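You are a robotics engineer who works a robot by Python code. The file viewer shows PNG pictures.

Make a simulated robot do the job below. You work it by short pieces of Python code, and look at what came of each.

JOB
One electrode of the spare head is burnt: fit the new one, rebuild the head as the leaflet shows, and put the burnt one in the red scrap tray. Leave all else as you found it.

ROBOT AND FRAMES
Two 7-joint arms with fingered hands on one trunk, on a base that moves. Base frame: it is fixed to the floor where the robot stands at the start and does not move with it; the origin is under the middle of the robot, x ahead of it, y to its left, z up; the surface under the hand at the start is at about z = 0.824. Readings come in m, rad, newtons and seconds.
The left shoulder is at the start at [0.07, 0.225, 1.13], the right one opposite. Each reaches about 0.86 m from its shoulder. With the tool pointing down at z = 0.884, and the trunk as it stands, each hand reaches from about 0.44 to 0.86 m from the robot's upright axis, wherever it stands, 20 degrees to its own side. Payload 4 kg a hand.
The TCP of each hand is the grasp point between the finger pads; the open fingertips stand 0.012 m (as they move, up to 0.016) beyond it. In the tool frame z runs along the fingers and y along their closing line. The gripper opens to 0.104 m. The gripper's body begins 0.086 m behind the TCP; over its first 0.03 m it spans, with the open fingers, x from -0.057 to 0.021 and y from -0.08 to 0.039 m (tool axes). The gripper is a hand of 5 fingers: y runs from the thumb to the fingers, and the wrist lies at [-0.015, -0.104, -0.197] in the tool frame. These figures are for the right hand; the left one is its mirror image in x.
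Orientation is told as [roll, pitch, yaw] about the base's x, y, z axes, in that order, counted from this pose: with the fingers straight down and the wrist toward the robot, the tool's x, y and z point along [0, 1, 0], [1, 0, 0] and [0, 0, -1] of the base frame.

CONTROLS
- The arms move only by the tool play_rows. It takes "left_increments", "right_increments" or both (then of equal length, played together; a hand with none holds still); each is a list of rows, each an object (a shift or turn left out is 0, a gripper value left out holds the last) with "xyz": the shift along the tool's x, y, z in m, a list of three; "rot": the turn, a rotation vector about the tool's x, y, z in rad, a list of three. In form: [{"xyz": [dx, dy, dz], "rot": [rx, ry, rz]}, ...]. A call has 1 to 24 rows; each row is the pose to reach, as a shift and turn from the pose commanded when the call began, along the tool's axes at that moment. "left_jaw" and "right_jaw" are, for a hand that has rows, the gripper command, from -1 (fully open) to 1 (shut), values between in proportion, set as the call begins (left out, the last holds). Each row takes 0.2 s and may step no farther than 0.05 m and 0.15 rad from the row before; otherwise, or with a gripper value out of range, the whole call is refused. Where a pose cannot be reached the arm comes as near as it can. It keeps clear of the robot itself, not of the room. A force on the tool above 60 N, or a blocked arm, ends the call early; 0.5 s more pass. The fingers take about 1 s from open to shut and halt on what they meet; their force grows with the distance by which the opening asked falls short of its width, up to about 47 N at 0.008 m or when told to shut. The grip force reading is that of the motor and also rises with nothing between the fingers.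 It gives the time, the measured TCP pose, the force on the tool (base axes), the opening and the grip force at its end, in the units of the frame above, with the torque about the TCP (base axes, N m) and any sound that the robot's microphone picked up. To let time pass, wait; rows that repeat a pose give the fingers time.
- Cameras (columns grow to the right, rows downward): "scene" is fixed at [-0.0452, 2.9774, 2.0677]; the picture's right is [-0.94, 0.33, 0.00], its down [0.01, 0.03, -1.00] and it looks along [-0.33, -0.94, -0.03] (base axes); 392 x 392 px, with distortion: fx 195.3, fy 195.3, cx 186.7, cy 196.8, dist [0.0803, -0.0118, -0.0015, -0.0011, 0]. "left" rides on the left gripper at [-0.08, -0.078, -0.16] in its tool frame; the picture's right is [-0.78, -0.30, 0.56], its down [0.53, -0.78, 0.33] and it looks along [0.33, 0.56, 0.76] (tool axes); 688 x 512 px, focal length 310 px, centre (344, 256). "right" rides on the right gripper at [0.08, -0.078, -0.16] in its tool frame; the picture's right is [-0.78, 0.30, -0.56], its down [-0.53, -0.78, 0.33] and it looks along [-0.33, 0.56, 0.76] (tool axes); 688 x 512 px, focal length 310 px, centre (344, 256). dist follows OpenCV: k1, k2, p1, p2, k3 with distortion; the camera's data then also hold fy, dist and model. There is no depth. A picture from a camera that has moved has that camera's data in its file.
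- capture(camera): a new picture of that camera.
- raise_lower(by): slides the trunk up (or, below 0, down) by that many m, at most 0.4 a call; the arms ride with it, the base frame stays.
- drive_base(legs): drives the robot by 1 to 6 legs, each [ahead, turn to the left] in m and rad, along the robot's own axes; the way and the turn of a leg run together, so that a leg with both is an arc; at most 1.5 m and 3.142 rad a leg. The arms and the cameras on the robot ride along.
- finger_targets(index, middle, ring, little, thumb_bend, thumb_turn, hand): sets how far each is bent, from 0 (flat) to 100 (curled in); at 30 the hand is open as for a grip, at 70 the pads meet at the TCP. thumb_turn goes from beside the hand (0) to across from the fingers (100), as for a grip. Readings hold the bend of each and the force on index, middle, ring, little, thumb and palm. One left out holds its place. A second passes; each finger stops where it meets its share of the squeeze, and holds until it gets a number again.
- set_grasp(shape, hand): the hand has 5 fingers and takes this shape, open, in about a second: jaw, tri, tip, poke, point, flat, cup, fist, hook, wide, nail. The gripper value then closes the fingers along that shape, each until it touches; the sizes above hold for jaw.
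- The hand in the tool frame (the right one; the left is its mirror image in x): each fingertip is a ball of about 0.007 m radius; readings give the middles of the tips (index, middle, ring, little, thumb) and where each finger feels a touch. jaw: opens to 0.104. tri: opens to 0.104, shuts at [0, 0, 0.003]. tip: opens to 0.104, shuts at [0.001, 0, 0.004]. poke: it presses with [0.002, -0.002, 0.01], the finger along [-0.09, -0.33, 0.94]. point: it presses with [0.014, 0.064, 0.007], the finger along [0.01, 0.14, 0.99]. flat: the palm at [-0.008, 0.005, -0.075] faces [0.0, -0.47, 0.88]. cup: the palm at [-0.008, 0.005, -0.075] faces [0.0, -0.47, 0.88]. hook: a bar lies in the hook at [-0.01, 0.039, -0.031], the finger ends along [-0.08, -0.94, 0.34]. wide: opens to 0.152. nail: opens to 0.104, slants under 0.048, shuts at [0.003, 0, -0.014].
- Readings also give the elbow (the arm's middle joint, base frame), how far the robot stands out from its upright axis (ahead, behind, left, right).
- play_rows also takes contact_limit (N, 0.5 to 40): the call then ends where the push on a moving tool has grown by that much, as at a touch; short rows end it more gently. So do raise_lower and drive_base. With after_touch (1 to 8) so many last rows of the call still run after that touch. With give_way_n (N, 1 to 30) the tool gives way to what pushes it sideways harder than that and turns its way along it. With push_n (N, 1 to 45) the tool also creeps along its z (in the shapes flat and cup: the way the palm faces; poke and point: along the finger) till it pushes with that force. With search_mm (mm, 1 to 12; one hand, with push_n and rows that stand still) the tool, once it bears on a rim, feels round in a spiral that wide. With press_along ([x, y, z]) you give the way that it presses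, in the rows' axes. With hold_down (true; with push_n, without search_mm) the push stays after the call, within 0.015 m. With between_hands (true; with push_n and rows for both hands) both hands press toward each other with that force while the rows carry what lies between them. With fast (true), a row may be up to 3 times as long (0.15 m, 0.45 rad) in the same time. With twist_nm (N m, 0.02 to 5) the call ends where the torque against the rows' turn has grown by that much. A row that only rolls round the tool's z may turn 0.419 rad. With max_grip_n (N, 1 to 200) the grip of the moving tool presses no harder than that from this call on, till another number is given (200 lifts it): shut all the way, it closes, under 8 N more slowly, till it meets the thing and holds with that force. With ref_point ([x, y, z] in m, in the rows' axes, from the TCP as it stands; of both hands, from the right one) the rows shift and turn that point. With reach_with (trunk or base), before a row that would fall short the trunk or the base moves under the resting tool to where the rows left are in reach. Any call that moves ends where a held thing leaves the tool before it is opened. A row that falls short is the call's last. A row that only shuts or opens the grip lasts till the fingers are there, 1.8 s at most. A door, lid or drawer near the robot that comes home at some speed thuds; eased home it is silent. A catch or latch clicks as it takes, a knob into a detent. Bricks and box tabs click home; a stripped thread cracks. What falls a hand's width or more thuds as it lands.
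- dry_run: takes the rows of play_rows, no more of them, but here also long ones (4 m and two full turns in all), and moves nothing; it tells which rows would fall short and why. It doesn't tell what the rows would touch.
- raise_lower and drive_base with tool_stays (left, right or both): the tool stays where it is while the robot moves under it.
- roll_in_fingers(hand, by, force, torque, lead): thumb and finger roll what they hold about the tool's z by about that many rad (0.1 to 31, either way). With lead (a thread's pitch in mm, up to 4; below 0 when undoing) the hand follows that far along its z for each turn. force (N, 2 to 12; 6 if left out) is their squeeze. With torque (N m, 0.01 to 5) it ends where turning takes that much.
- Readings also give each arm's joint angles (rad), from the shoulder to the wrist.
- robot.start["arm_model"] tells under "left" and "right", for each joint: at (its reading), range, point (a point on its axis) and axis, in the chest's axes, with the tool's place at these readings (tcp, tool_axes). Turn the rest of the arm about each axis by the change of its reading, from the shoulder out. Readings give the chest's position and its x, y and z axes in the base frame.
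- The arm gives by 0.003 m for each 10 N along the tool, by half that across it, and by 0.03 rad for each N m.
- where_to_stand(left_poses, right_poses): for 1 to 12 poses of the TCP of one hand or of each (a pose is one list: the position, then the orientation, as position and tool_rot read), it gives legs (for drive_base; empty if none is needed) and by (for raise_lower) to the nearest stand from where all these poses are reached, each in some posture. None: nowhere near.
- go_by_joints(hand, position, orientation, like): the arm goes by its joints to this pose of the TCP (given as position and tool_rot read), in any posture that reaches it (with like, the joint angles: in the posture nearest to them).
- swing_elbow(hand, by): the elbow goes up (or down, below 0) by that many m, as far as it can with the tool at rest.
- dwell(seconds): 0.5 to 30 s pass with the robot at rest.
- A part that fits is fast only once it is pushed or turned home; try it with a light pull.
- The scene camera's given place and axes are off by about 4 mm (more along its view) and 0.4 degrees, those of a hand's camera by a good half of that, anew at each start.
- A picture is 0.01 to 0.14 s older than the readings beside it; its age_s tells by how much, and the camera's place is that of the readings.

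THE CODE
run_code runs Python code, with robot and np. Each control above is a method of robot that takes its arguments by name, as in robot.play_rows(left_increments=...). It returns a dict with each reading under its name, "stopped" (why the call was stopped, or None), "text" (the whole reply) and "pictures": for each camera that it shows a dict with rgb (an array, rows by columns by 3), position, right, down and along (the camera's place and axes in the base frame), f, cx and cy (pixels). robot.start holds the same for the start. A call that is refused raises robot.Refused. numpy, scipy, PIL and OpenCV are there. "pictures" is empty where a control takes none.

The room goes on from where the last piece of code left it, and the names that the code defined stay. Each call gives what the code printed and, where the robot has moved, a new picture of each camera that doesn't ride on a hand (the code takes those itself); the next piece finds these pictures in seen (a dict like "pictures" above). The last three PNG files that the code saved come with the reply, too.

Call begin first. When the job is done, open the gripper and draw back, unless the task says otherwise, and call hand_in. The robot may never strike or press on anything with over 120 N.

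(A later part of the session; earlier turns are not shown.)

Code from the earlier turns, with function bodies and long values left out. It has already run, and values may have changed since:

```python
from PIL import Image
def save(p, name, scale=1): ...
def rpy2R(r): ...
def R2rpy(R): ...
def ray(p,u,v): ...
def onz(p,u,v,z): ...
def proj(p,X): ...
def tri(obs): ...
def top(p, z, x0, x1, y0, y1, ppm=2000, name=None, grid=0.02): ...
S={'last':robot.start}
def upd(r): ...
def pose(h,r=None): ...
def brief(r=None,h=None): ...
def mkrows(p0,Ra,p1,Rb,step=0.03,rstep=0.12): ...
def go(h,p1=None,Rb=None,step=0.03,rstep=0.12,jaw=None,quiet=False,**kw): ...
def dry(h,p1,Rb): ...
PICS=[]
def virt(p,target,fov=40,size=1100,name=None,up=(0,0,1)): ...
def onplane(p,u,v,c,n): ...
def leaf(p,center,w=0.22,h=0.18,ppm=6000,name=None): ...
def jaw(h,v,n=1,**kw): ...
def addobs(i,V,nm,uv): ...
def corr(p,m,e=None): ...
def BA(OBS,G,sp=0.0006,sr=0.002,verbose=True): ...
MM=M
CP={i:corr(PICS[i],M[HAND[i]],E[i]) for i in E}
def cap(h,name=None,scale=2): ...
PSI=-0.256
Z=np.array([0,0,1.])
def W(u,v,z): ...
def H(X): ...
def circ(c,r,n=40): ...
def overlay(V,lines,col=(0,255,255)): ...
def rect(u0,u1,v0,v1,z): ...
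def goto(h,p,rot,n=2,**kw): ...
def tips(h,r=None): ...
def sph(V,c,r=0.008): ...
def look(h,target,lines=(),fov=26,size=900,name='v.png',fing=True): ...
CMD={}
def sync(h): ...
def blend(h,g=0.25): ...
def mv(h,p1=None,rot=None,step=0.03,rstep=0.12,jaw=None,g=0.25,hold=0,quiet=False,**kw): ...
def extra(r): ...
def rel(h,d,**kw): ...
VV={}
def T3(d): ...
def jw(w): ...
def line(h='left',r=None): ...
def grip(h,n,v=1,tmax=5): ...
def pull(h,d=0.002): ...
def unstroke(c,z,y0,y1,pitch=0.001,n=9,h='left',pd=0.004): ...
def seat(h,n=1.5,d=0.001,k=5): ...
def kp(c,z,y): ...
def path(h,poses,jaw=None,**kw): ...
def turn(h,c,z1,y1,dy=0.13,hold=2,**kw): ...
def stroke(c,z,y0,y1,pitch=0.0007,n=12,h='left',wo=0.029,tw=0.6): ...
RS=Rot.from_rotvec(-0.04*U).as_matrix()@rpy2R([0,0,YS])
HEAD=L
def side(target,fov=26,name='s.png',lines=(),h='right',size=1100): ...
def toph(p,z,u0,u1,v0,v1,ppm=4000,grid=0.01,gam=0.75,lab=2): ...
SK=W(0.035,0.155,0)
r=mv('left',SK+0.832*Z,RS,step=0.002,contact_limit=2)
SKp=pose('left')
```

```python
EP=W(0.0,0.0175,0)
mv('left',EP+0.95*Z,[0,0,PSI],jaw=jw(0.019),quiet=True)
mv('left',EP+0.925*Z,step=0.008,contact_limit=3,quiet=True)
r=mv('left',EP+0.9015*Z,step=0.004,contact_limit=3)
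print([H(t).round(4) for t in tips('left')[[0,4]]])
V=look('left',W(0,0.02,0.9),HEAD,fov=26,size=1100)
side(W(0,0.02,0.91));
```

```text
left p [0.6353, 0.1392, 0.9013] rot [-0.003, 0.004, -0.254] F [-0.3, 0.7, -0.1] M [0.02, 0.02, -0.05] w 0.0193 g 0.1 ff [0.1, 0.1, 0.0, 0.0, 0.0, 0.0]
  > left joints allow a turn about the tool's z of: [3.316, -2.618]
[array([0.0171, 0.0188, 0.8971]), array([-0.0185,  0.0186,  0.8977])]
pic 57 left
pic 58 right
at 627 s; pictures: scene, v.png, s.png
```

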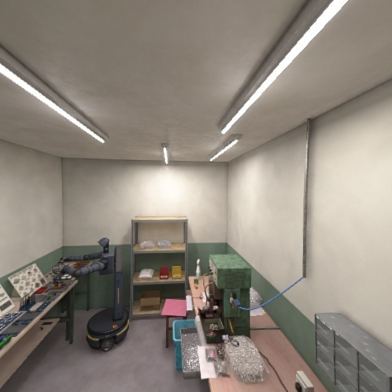

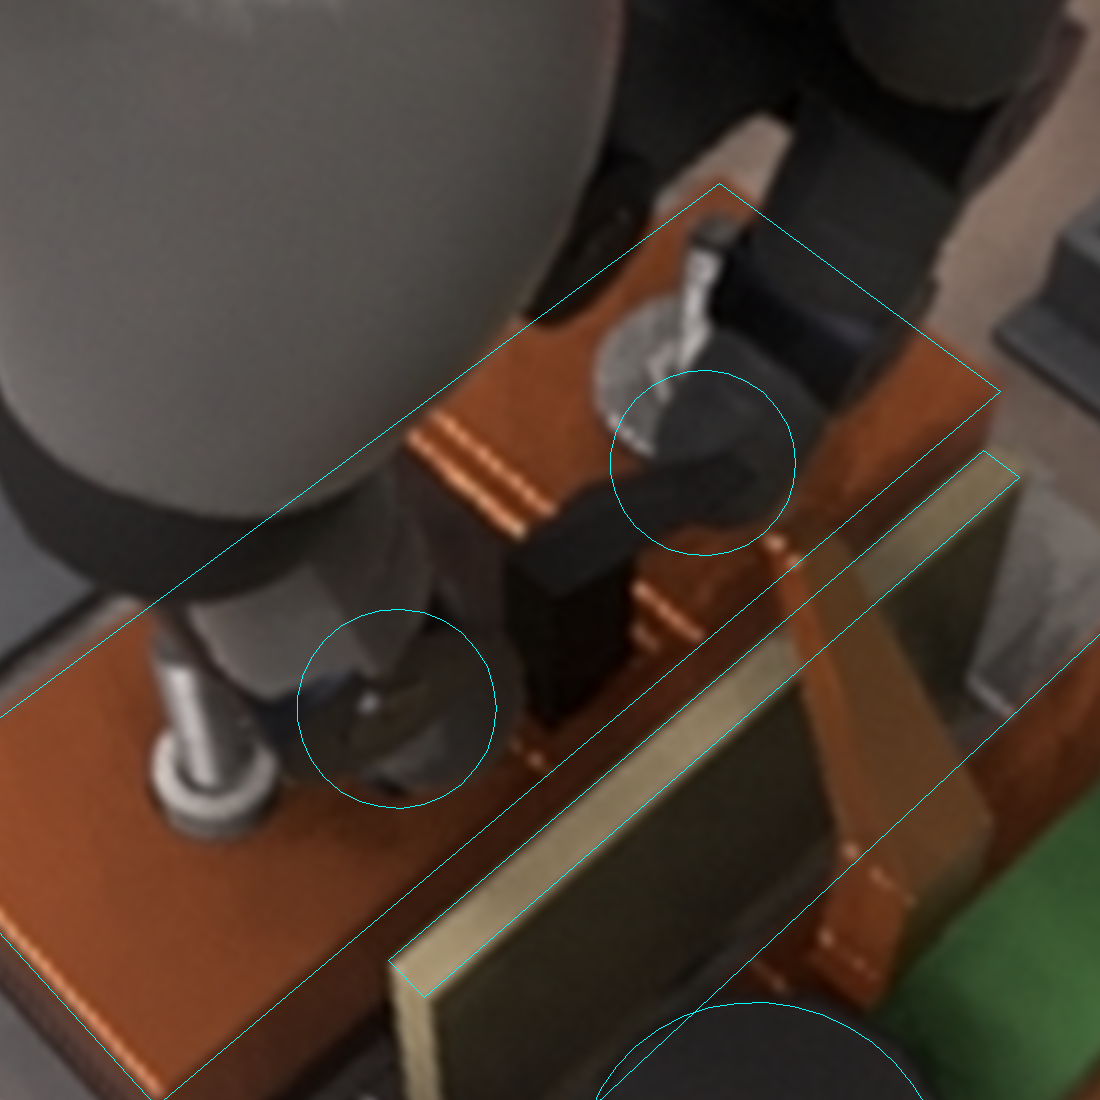

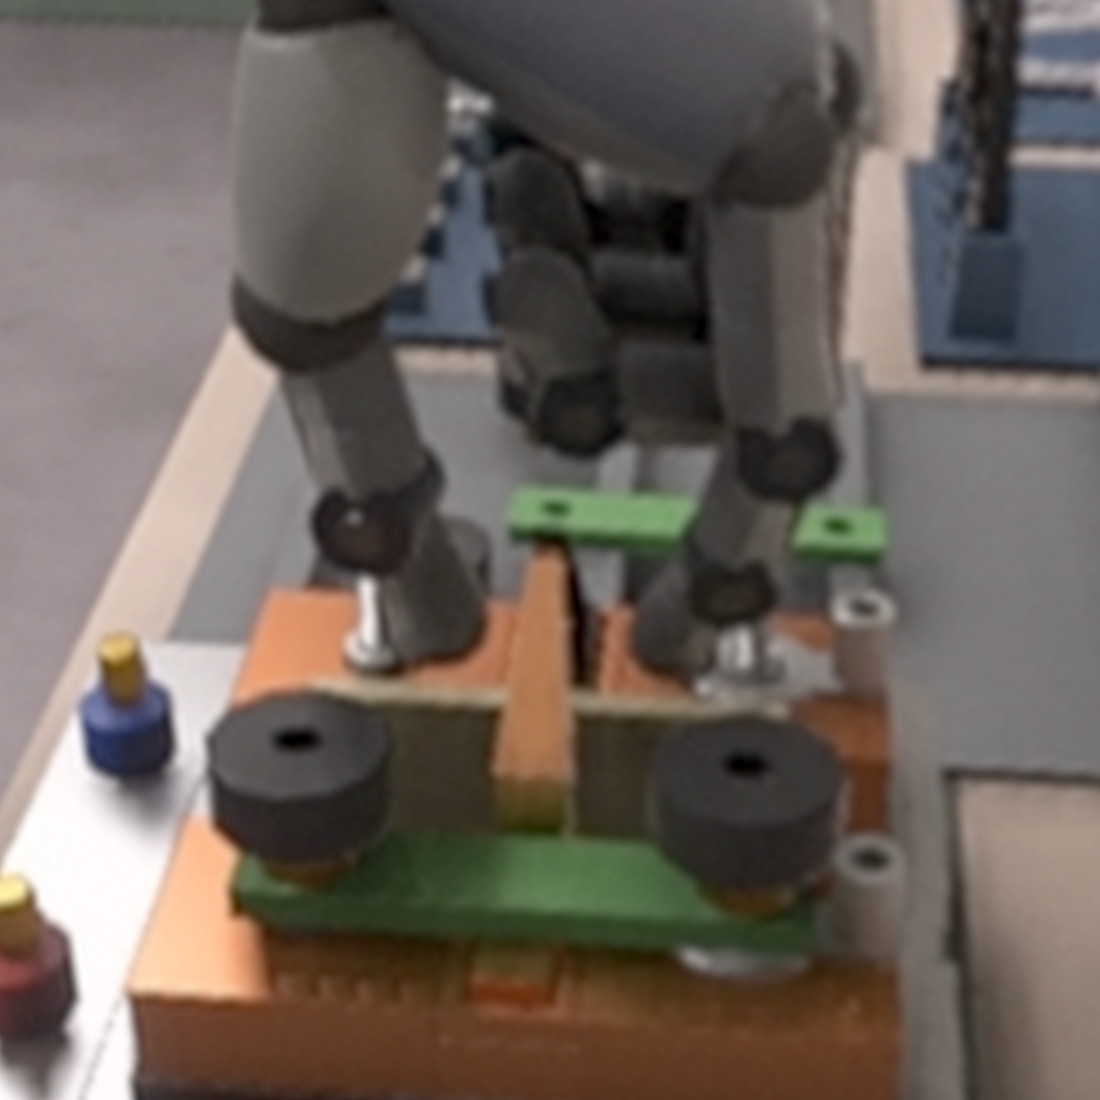

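```python
grip('left',10);print(S['last'].get('left_touch'),S['last']['left_fingertips'])
GE=pose('left');print(H(GE[0]),H(CMD['left'][0]));GEc=CMD['left']
VE0=look('left',W(0,0.02,0.9),HEAD,fov=26,size=1100,name='v1.png');iE0=len(PICS)-1
r=rel('left',[0,0,0.018],step=0.002,contact_limit=5,g=0,hold=2);print(S['last'].get('left_touch'))
VE1=look('left',W(0,0.02,0.9),HEAD,fov=26,size=1100);iE1=len(PICS)-1
side(W(0,0.02,0.91));
```

```text
p [0.6354, 0.1391, 0.9014] yaw -0.254 F [0.3, -1.3, 0.0] M [0.04, 0.02, -0.01] w 0.0051 g 10.0 9.6 9.3  []
[[-0.0015, 0.0054, 0.0039], None, None, None, [-0.0006, -0.0047, 0.0032]] [[-0.0008, 0.0086, 0.0047], [0.009, -0.0027, -0.057], [0.0252, -0.0055, -0.0654], [0.0355, -0.0077, -0.0703], [0.0008, -0.0095, 0.0032]]
[3.86369838e-04 1.82683019e-02 9.01400000e-01] [6.60768717e-05 1.77099304e-02 9.01450000e-01]
pic 59 left
left p [0.6354, 0.1382, 0.9193] rot [-0.007, 0.003, -0.254] F [0.4, 0.5, -0.7] M [0.01, 0.02, 0.01] w 0.0051 g 10.1 ff [9.5, 0.0, 0.0, 0.0, 9.2, 0.0]
  > left joints allow a turn about the tool's z of: [3.142, -2.793]
[[-0.0006, 0.0047, 0.0037], None, None, None, [0.0003, -0.0048, 0.0023]]
pic 60 left
pic 61 right
at 632 s; pictures: scene, v1.png, v.png, s.png
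```

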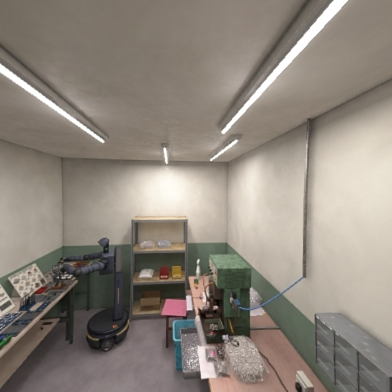

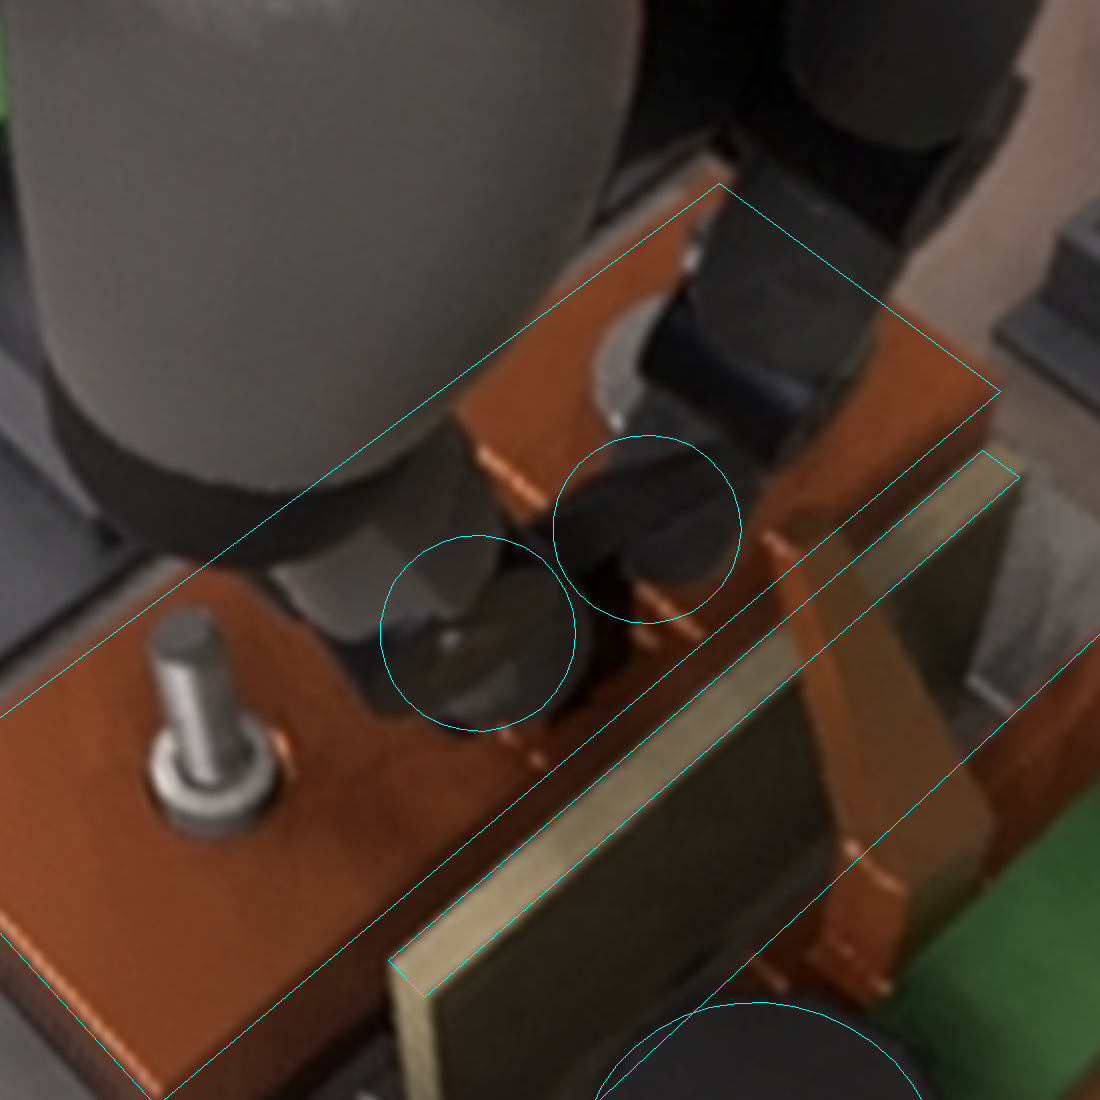

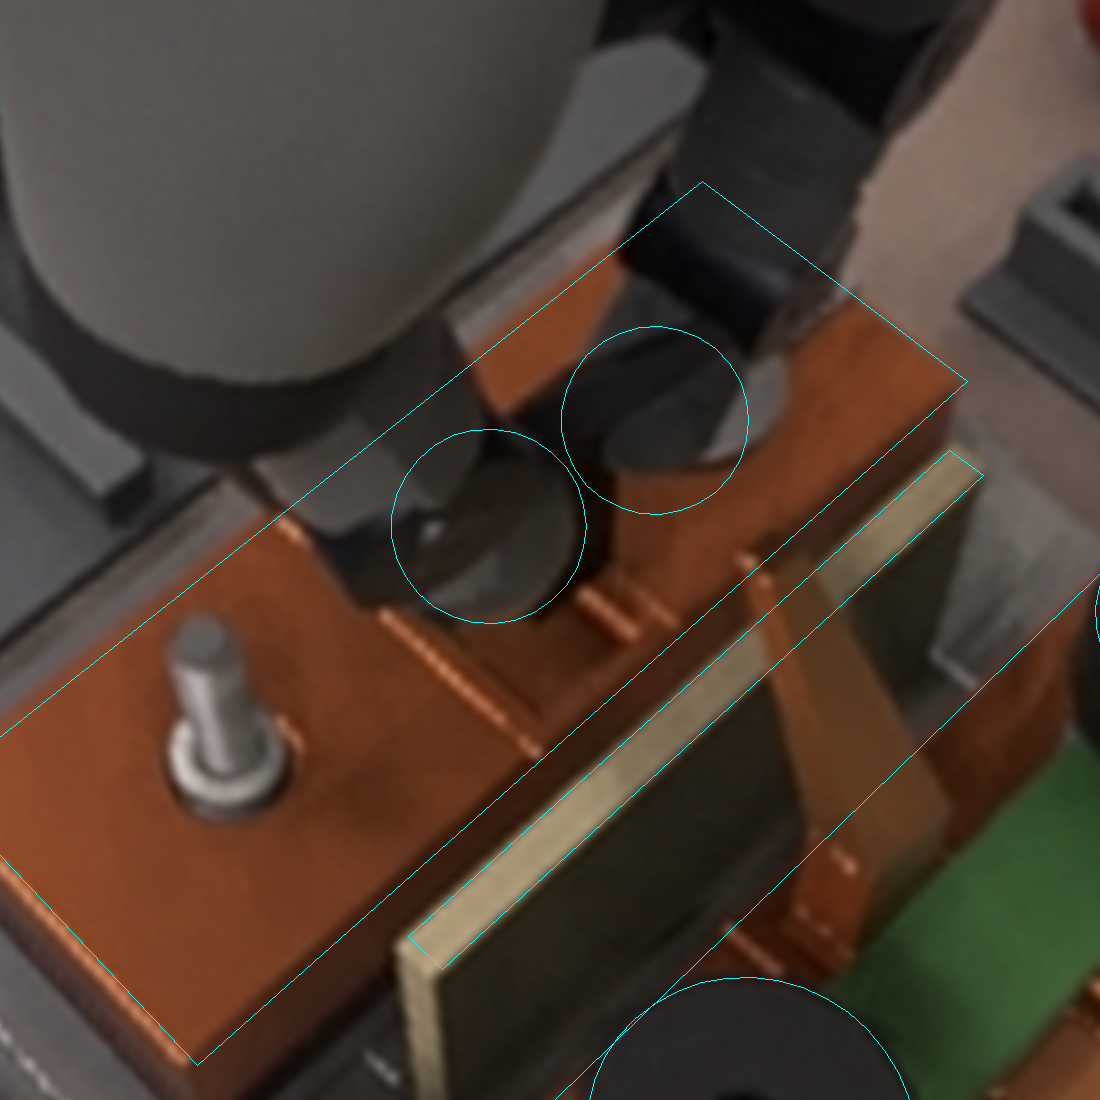

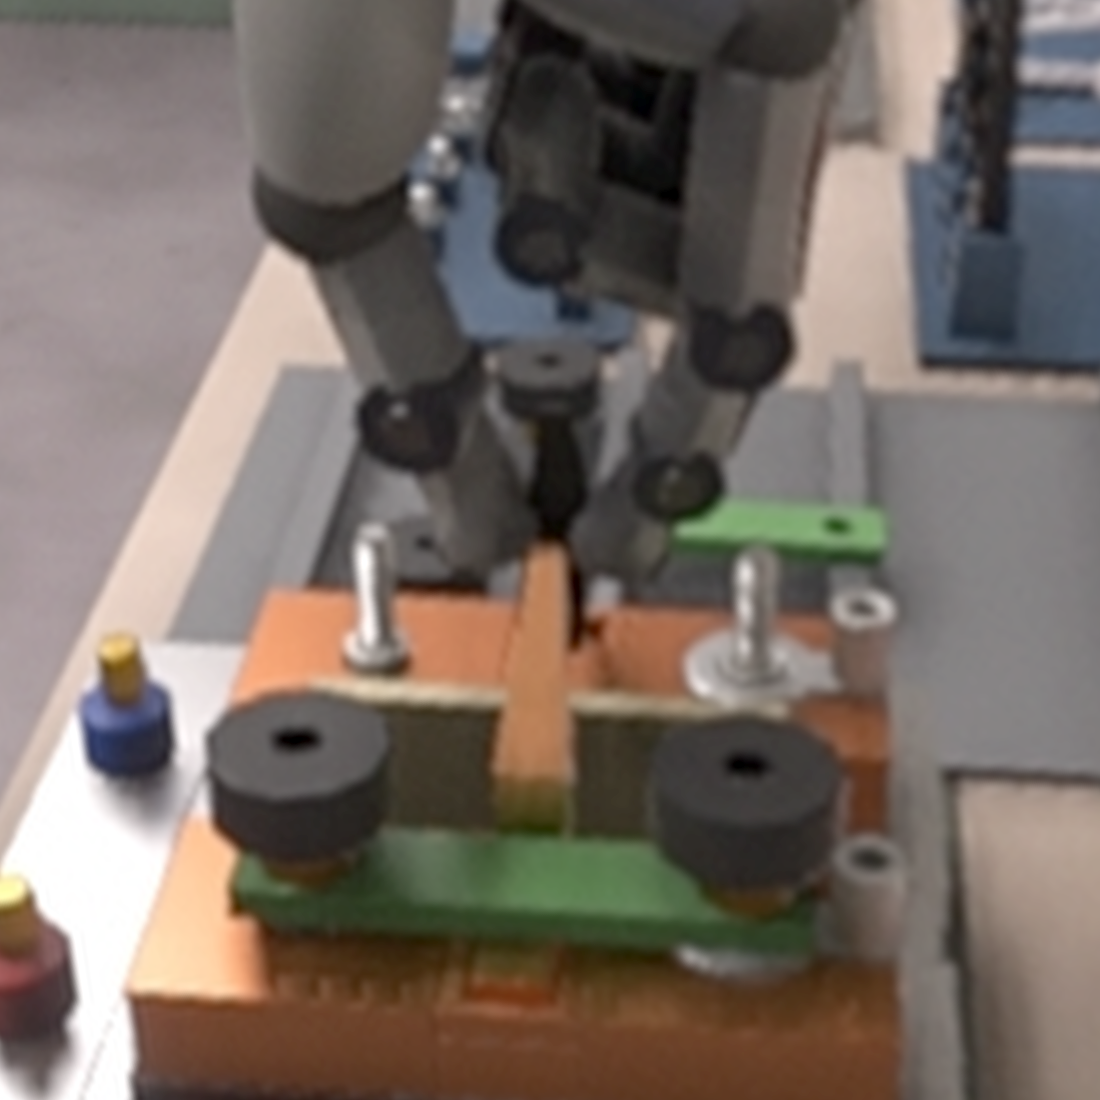

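```python
rel('left',[0,0,0.04],step=0.01,quiet=True)
REFP=np.array([0.64,0.14,0.985]);REFR=[0,0,0.55]
mv('left',REFP,REFR,quiet=True)
VREF=side(REFP-0.003*Z,fov=18,size=900);iREF=len(PICS)-1;REFpose=pose('left')
CP[3]=corr(PICS[3],MM['right']);CP[0]=corr(PICS[0],MM['right'])
Image.fromarray(np.hstack([toph(CP[i],z,0.12,0.26,-0.09,0.09,ppm=3400) for i,z in ((3,0.845),(0,0.845),(7,0.845))])).save('t.png')
```

```text
pic 62 right
at 635 s; pictures: scene, s.png, t.png
```

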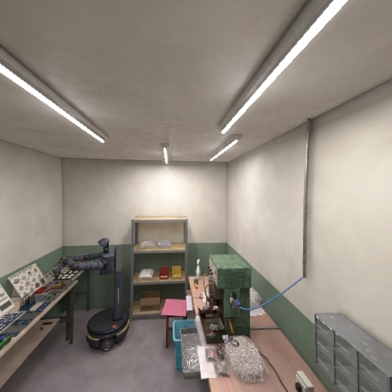

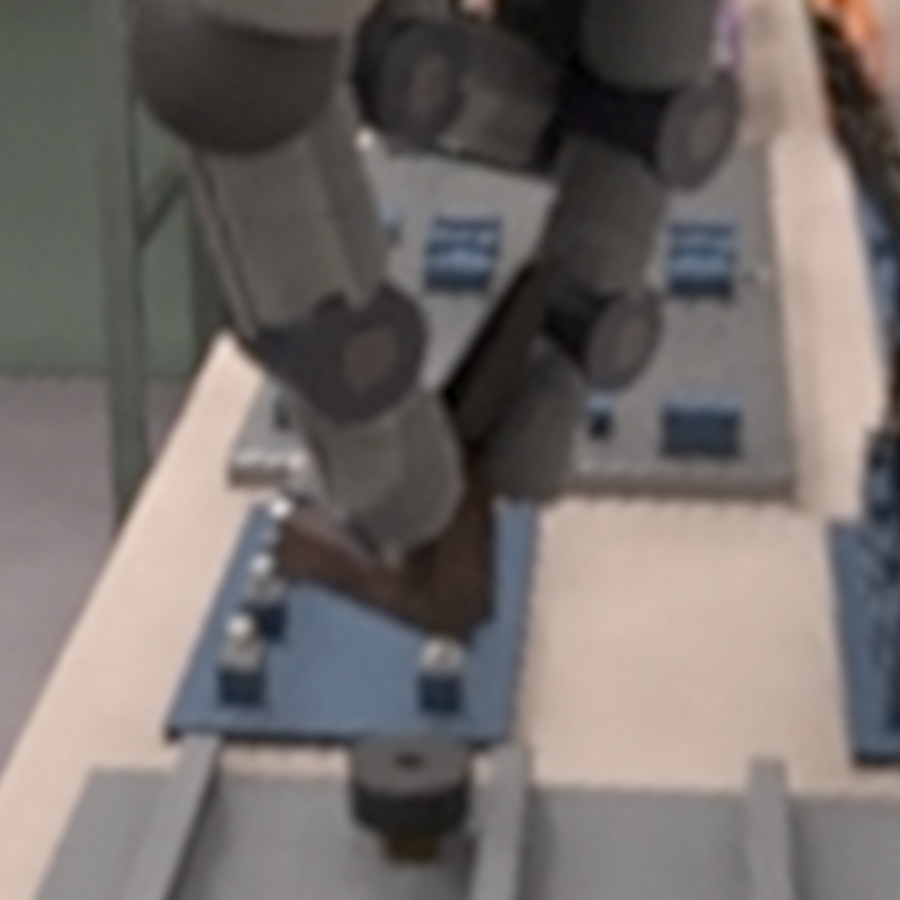

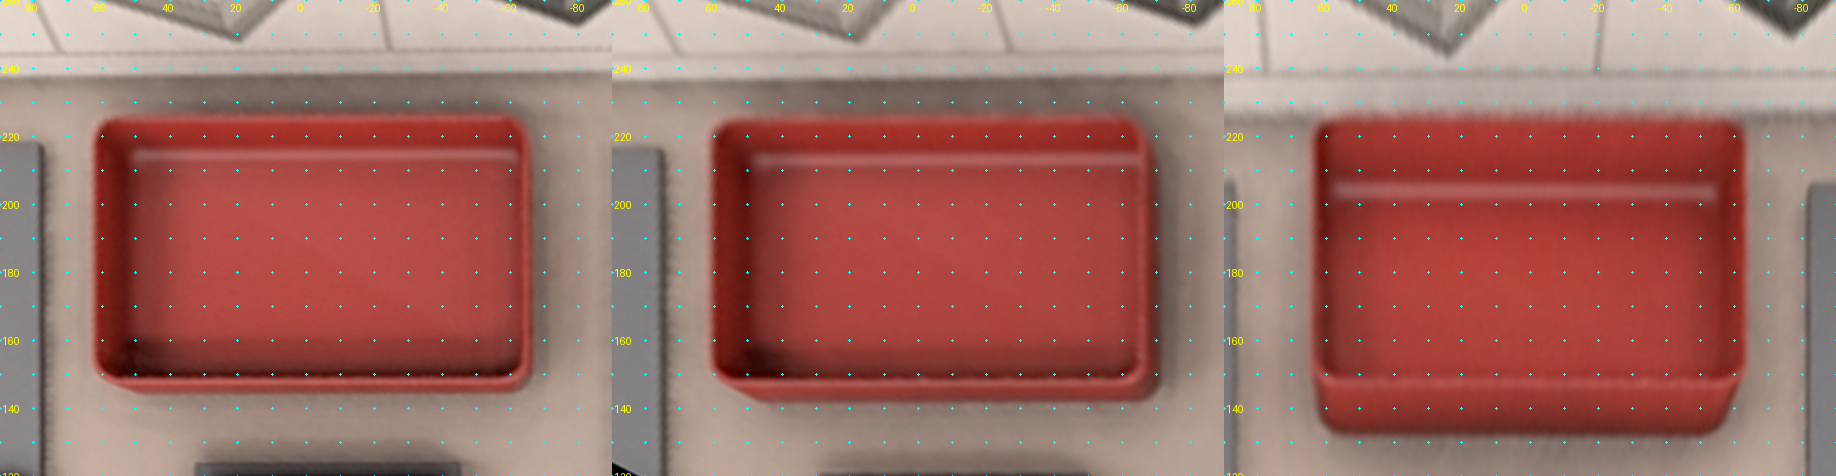

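```python
mv('right',[0.62,-0.17,1.0],[0,0,0.2],quiet=True)
TP=W(0.183,0.0,0)
dry('left',TP+0.85*Z,[0,0,PSI])
mv('left',TP+0.96*Z,[0,0,PSI],step=0.02)
mv('left',TP+0.868*Z,step=0.012,contact_limit=3)
r=mv('left',TP+0.842*Z,step=0.002,contact_limit=2)
V=look('left',TP+0.84*Z,[],fov=40,size=1000)
```

```text
every row is in reach
left fingertips at the last pose, as now bent (base frame): [[0.816, 0.071, 0.845], [0.808, 0.084, 0.908], [0.81, 0.1, 0.916], [0.811, 0.112, 0.92], [0.797, 0.077, 0.846]]
left p [0.8074, 0.0727, 0.9591] rot [-0.002, 0.0, -0.257] F [0.5, -0.6, 0.0] M [0.0, 0.03, 0.0] w 0.0047 g 10.0 ff [9.2, 0.0, 0.0, 0.0, 9.1, 0.1]
  > left joints allow a turn about the tool's z of: [0.698, -1.047]
left p [0.8082, 0.0748, 0.8682] rot [0.001, -0.002, -0.257] F [0.1, 0.1, -1.0] M [0.0, 0.0, 0.0] w 0.0048 g 10.0 ff [9.6, 0.1, 0.0, 0.1, 9.7, 0.0]
  > left joints allow a turn about the tool's z of: [0.698, -1.047]
left p [0.8078, 0.0748, 0.8483] rot [0.001, -0.002, -0.257] F [0.4, 0.9, 0.9] M [0.01, -0.03, 0.01] w 0.0051 g 10.0 ff [9.9, 0.0, 0.0, 0.0, 9.7, 0.1]
STOPPED: stopped in row 13 (left hand): the force on the tool changed by as much as was asked; the commanded pose now lies on the row's line, as far along as the tool got
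  > left joints allow a turn about the tool's z of: [0.698, -1.047]
  > stopped in row 13 (left hand): the force on the tool changed by as much as was asked; the commanded pose now lies on the row's line, as far along as the tool got
pic 63 left
at 647 s; pictures: scene, v.png
```

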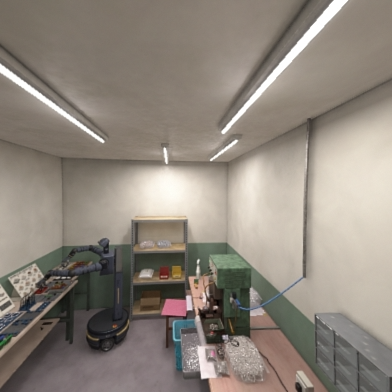

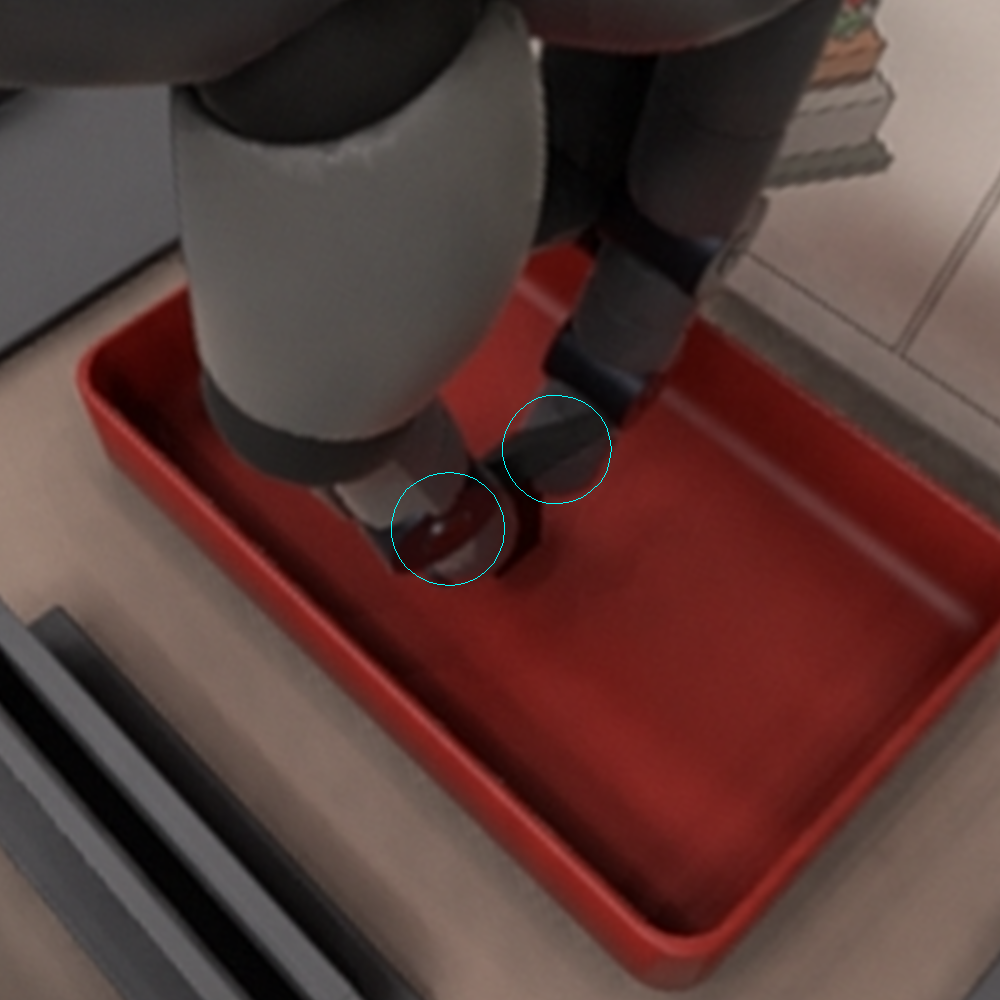

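```python
seat('left',0.8,k=1)
mv('left',jaw=jw(0.022),hold=4,g=0,quiet=True);line()
rel('left',[0,0,0.05],step=0.008,quiet=True)
V=look('left',TP+0.84*Z,[],fov=36,size=700,name=None);a=V['rgb']
rel('left',[0,0,0.06],quiet=True)
mv('left',W(0.04,0.075,0.95),[0,0.1,PSI],quiet=True)
VP=look('left',W(0,0.03,0.885),HEAD,fov=22,size=700,name=None);iP=len(PICS)-1
Image.fromarray(np.hstack([a,VP['rgb']])).save('v.png')
Image.fromarray(toph(CP[iP],0.882,-0.06,0.06,0.0,0.06,ppm=10000,grid=0.005)).save('t.png')
mv('left',[0.62,0.22,0.99],[0,0,PSI],quiet=True)
upd(robot.set_grasp(shape='tip',hand='right'))
NE=np.array([0.532,-0.045,0.845])
ims=[];iN=[]
for pos,rot in [([0.56,-0.11,0.92],[0,0,0.1]),([0.60,-0.08,0.92],[0.0,0.1,0.8]),([0.54,-0.10,0.91],[0.1,-0.15,-0.5])]:
    mv('right',pos,rot,jaw=jw(0.022))
    q=cap('right');iN.append(len(PICS)-1);V=virt(q,NE,fov=24,size=650);VV[iN[-1]]=V;ims.append(V['rgb'])
Image.fromarray(np.hstack(ims)).save('v2.png')
```

```text
p [0.8079, 0.0747, 0.848] yaw -0.257 F [0.3, 0.1, -0.5] M [0.01, 0.0, -0.02] w 0.0221 g 0.0 0.1 0.1  []
pic 64 left
pic 65 left
right p [0.5627, -0.1092, 0.9192] rot [-0.001, -0.003, 0.101] F [0.2, 0.1, -0.3] M [0.01, 0.0, 0.01] w 0.03 g 18.7 ff [0.1, 0.0, 0.0, 0.0, 0.0, 0.0]
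  > right joints allow a turn about the tool's z of: [1.92, -3.84]
pic 66 right
right p [0.5999, -0.0796, 0.9196] rot [-0.006, 0.099, 0.801] F [-0.2, -0.3, -0.6] M [0.02, 0.02, -0.01] w 0.0221 g 0.1 ff [0.0, 0.0, 0.0, 0.0, 0.0, 0.0]
  > right joints allow a turn about the tool's z of: [3.142, -2.793]
pic 67 right
right p [0.5414, -0.1003, 0.9103] rot [0.101, -0.148, -0.5] F [-0.5, 0.2, -0.6] M [0.02, -0.01, -0.03] w 0.0221 g 0.0 ff [0.2, 0.0, 0.0, 0.0, 0.1, 0.0]
  > right joints allow a turn about the tool's z of: [0.873, -4.887]
pic 68 right
at 662 s; pictures: scene, v.png, t.png, v2.png
```

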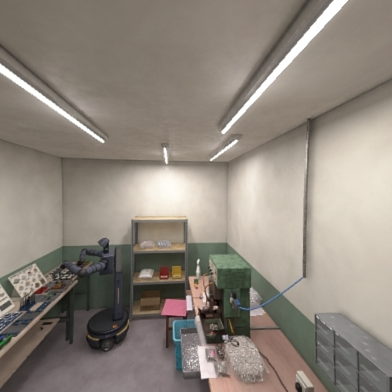

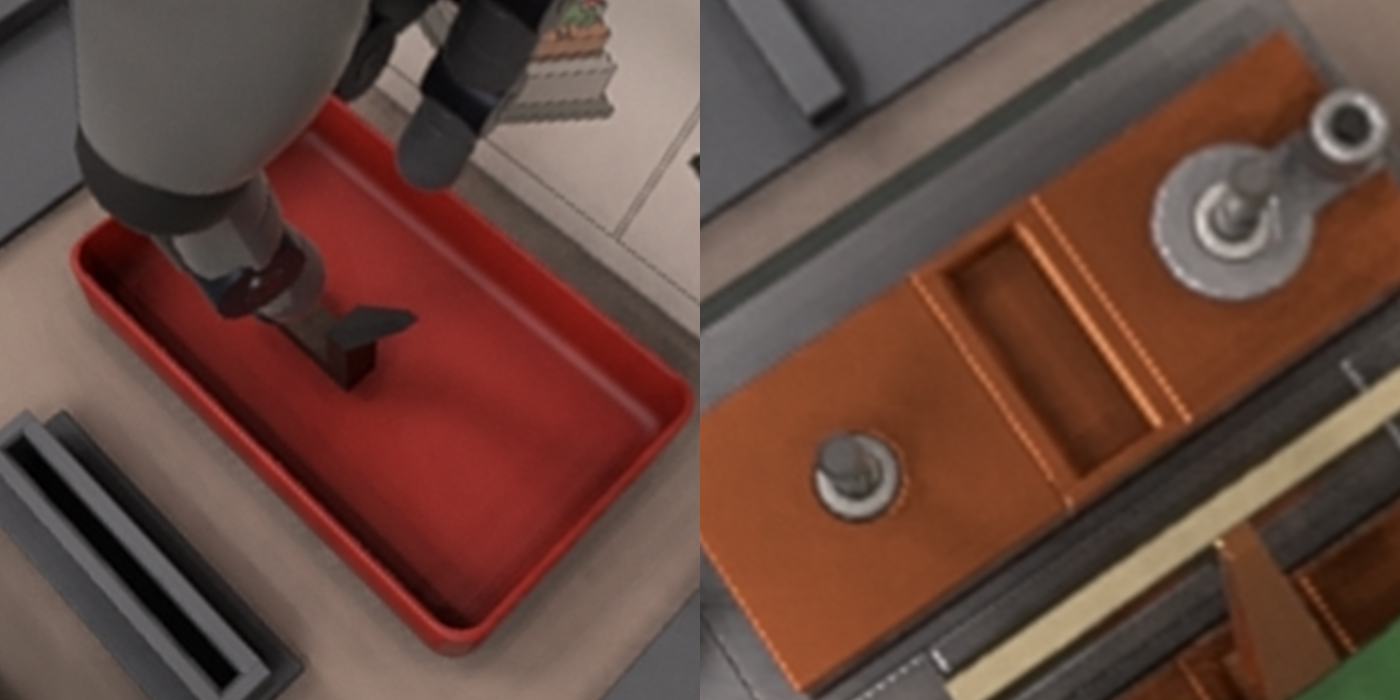

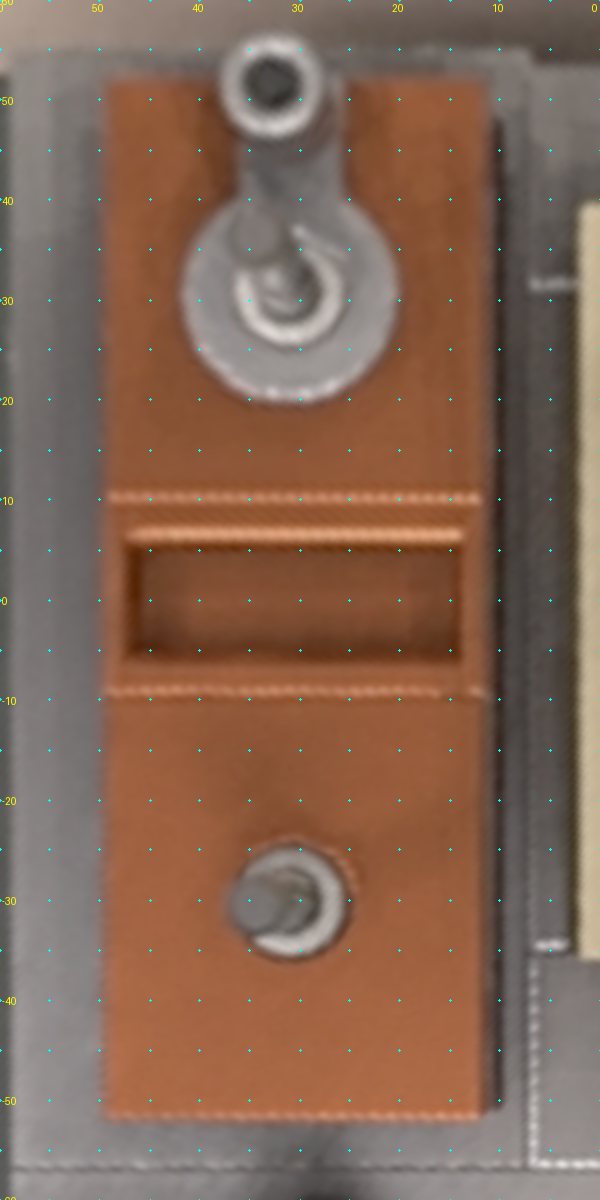

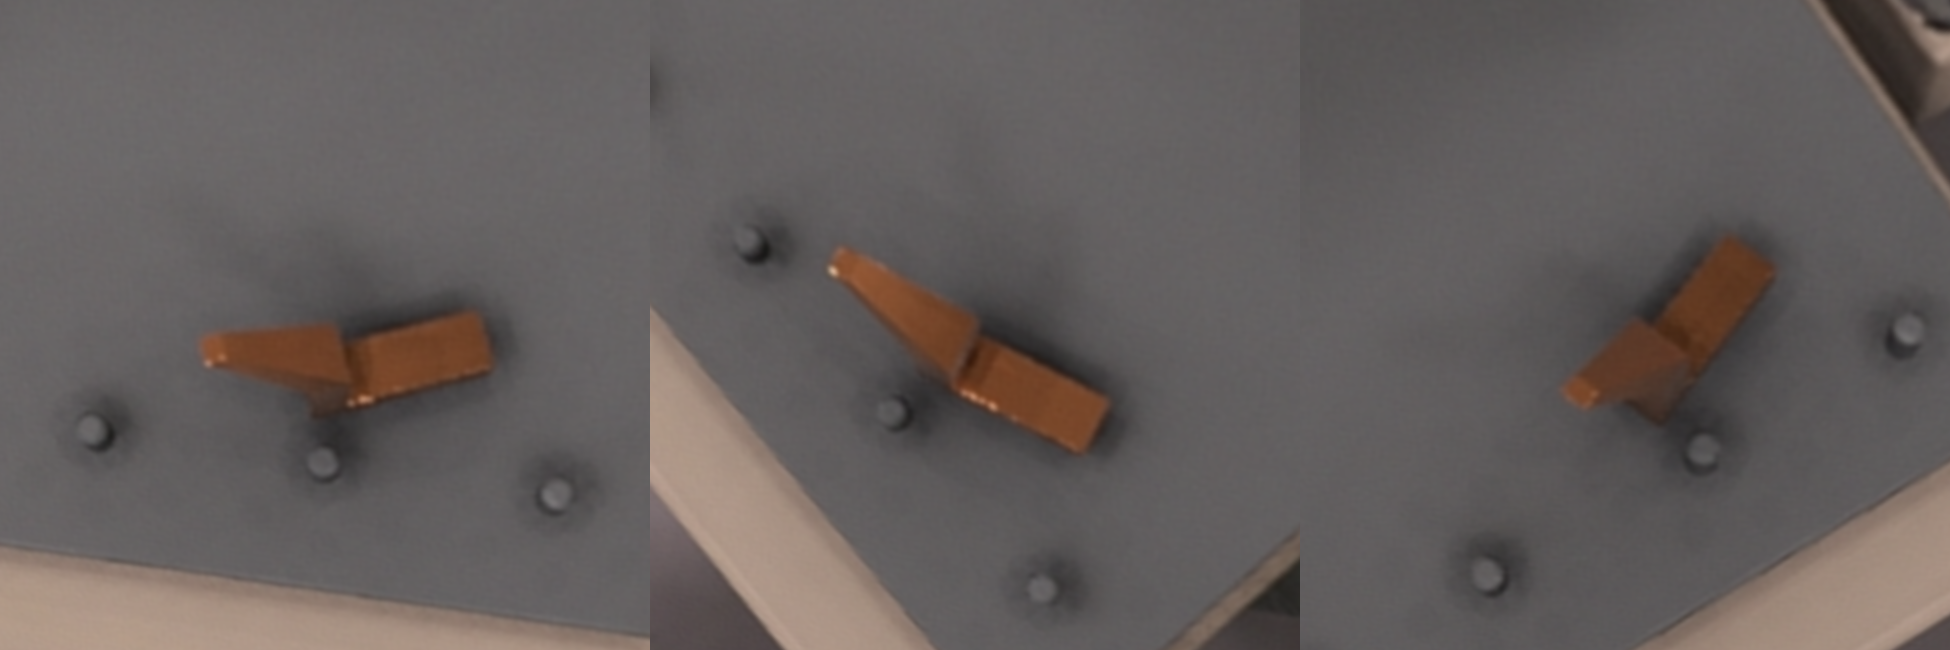

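```python
def T3w(c,ids):
    X,e=tri([(VV[i],*uv) for i,uv in zip(ids,c)]);return X,e
NEp={}
for k,c in dict(tip=[(213,348),(191,262),(281,392)],ff=[(476,311),(460,402),(430,235)],fn=[(492,368),(433,453),(476,270)],sf=[(336,325),(328,318),(338,319)],sn=[(346,380),(305,373),(390,357)],peg=[(322,463),(241,411),(402,451)]).items():
    X,e=T3w(c,iN);NEp[k]=X;print(k,X.round(4),e)
foot=(NEp['ff']+NEp['fn'])/2;sh=(NEp['sf']+NEp['sn'])/2
d=NEp['tip']-foot;az=np.arctan2(d[1],d[0]);print(az,np.linalg.norm(d[:2]),np.linalg.norm((sh-foot)[:2]),np.arctan2(*(sh-foot)[1::-1]))
```

```text
tip [ 0.5236 -0.028   0.875 ] [array([-4.8, -1.6]), array([-0.2,  8.8]), array([-4.3, -4. ])]
ff [ 0.5346 -0.0701  0.8333] [array([-2.1, -0.8]), array([-1.5,  7.7]), array([-5.3, -3.7])]
fn [ 0.5251 -0.0713  0.8324] [array([-3.4, -2.3]), array([-0.9,  8.1]), array([-3.8, -2.8])]
sf [ 0.5312 -0.0459  0.8493] [array([-4.4, -2.5]), array([-0.9,  9.9]), array([-4.8, -3.8])]
sn [ 0.5224 -0.0473  0.8479] [array([ 0.8, -0.6]), array([-3.4,  7.4]), array([-7.4, -4. ])]
peg [ 0.5126 -0.0416  0.8337] [array([-4.5, -3. ]), array([-0.6,  8.6]), array([-3.3, -2.7])]
1.7164515672831717 0.04316271751246516 0.024284673423860682 1.6969989756727206
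at 662 s; pictures: none, as the robot has not moved
```

```python
az=1.708;e=np.array([np.cos(az),np.sin(az),0])
NG=sh+0.0037*e;NG[2]=0;YN=az-np.pi/2;print(NG,YN)
mv('right',NG+0.92*Z,[0,0,YN],jaw=jw(0.02),quiet=True)
mv('right',NG+0.885*Z,step=0.01,quiet=True)
r=mv('right',NG+0.862*Z,step=0.005,contact_limit=2)
def emodel(g,az,zfoot):
    # g: xy of the upright's middle, az: azimuth of the tip, zfoot: z of the foot's top
    e=np.array([np.cos(az),np.sin(az),0]);n=np.array([-e[1],e[0],0]);g=np.array([g[0],g[1],zfoot])
    L=[]
    for s in (-1,1):
        L.append([g+a*e+b*Z+s*w*n for a,b,w in [(-0.0037,0.016,.0047),(-0.0037,0,.0047),(-0.028,0,.0047),(-0.028,-0.008,.0047),(0.004,-0.008,.0047),(0.004,0.014,.0047),(0.0165,0.040,.002),(0.013,0.042,.002),(-0.0037,0.016,.0047)]])
    L+=[[L[0][i],L[1][i]] for i in (0,2,6,7)]
    return L
V=look('right',NG+0.845*Z,emodel(NG,az,0.833),fov=24,size=1000)
```

```text
[ 0.5262934  -0.04294836  0.        ] 0.1372036732051034
right p [0.5268, -0.0425, 0.8622] rot [-0.001, 0.001, 0.138] F [-0.3, 0.6, 0.3] M [0.01, 0.0, 0.03] w 0.0204 g 0.0 ff [0.0, 0.1, 0.1, 0.0, 0.0, 0.1]
  > right joints allow a turn about the tool's z of: [1.571, -4.189]
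pic 69 right
at 666 s; pictures: scene, v.png
```

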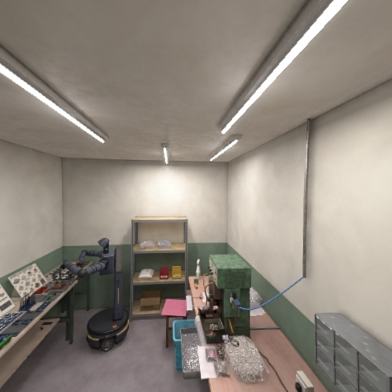

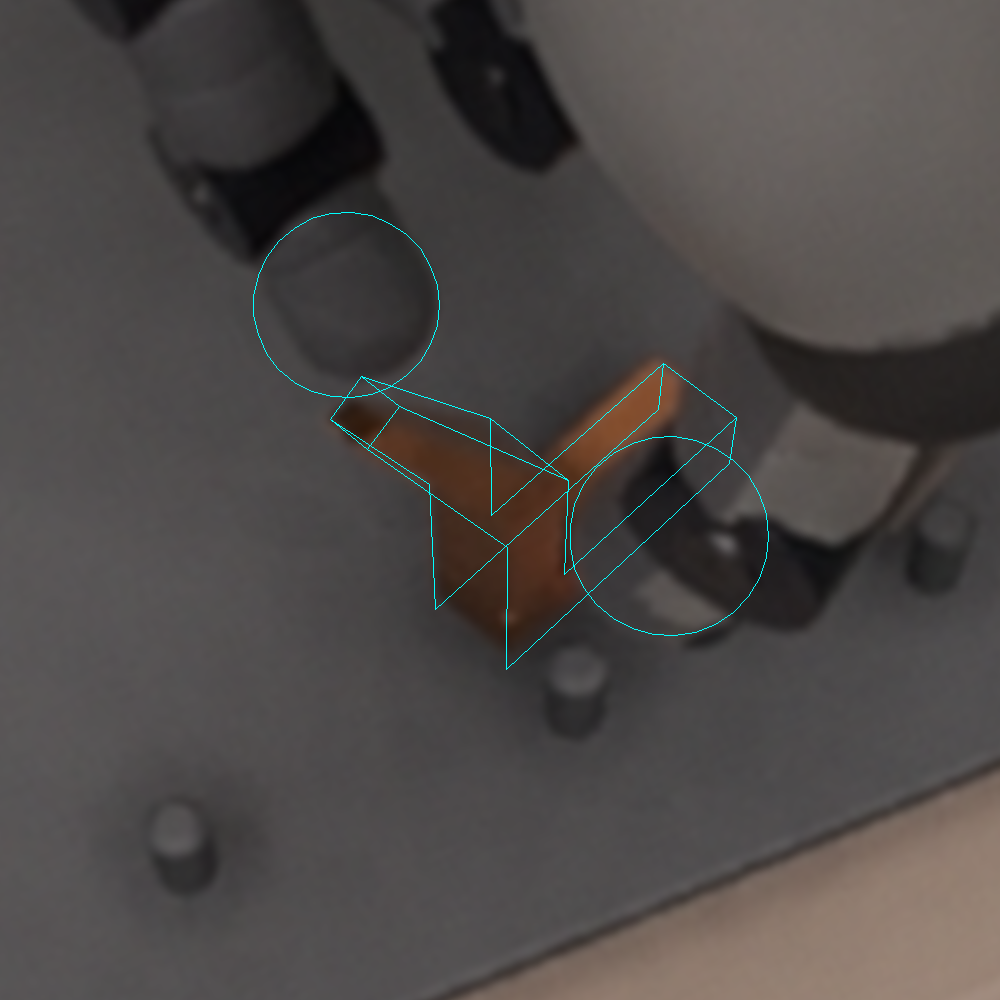

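```python
r=mv('right',NG+0.849*Z,step=0.004,contact_limit=2)
mv('right',jaw=jw(0.013),hold=3,g=0,quiet=True,max_grip_n=6);line('right')
grip('right',10);print(S['last'].get('right_touch'),S['last']['right_fingertips'])
ZN=S['last']['right_position'][2]
V=look('right',NG+0.845*Z,emodel(NG,az,0.833),fov=24,size=800,name='v1.png')
rel('right',[0,0,0.025],step=0.004,contact_limit=4,hold=1)
V=look('right',NG+0.87*Z,emodel(NG,az,0.858),fov=24,size=800)
NG2=np.array([0.575,-0.035,0])
for y in (1.3,2.3,2.8): dry('right',NG2+0.87*Z,[0,0,y])
```

```text
right p [0.5265, -0.0425, 0.8482] rot [-0.001, 0.002, 0.135] F [-0.8, 0.0, -0.2] M [-0.01, -0.01, 0.0] w 0.0204 g 0.0 ff [0.0, 0.1, 0.0, 0.0, 0.0, 0.1]
  > right joints allow a turn about the tool's z of: [1.571, -4.189]
p [0.5266, -0.0425, 0.848] yaw 0.135 F [0.0, 0.5, -0.3] M [0.01, 0.0, -0.02] w 0.0145 g 0.1 0.1 0.1  []
p [0.5266, -0.0425, 0.8479] yaw 0.135 F [-0.6, 0.7, -0.4] M [-0.04, 0.03, 0.0] w 0.0067 g 10.7 8.7 8.6  []
[[0.0009, 0.0051, 0.004], None, None, None, [0.0001, -0.005, 0.0032]] [[0.0006, 0.0095, 0.0044], [-0.008, -0.0035, -0.0565], [-0.025, -0.0056, -0.0641], [-0.0371, -0.0058, -0.0692], [0.0, -0.0102, 0.0024]]
pic 70 right
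right p [0.5263, -0.043, 0.8733] rot [-0.001, 0.001, 0.135] F [0.7, 0.0, -0.6] M [0.02, -0.02, -0.02] w 0.0067 g 9.8 ff [8.8, 0.0, 0.0, 0.1, 8.4, 0.0]
  > right joints allow a turn about the tool's z of: [1.571, -4.189]
pic 71 right
every row is in reach
right fingertips at the last pose, as now bent (base frame): [[0.577, -0.025, 0.866], [0.582, -0.039, 0.929], [0.598, -0.045, 0.936], [0.609, -0.049, 0.941], [0.572, -0.044, 0.867]]
every row is in reach
right fingertips at the last pose, as now bent (base frame): [[0.568, -0.028, 0.866], [0.582, -0.031, 0.929], [0.596, -0.021, 0.936], [0.606, -0.014, 0.941], [0.582, -0.042, 0.867]]
every row is in reach
right fingertips at the last pose, as now bent (base frame): [[0.565, -0.032, 0.866], [0.58, -0.028, 0.929], [0.587, -0.012, 0.936], [0.592, -0.001, 0.941], [0.584, -0.038, 0.867]]
at 673 s; pictures: scene, v1.png, v.png
```

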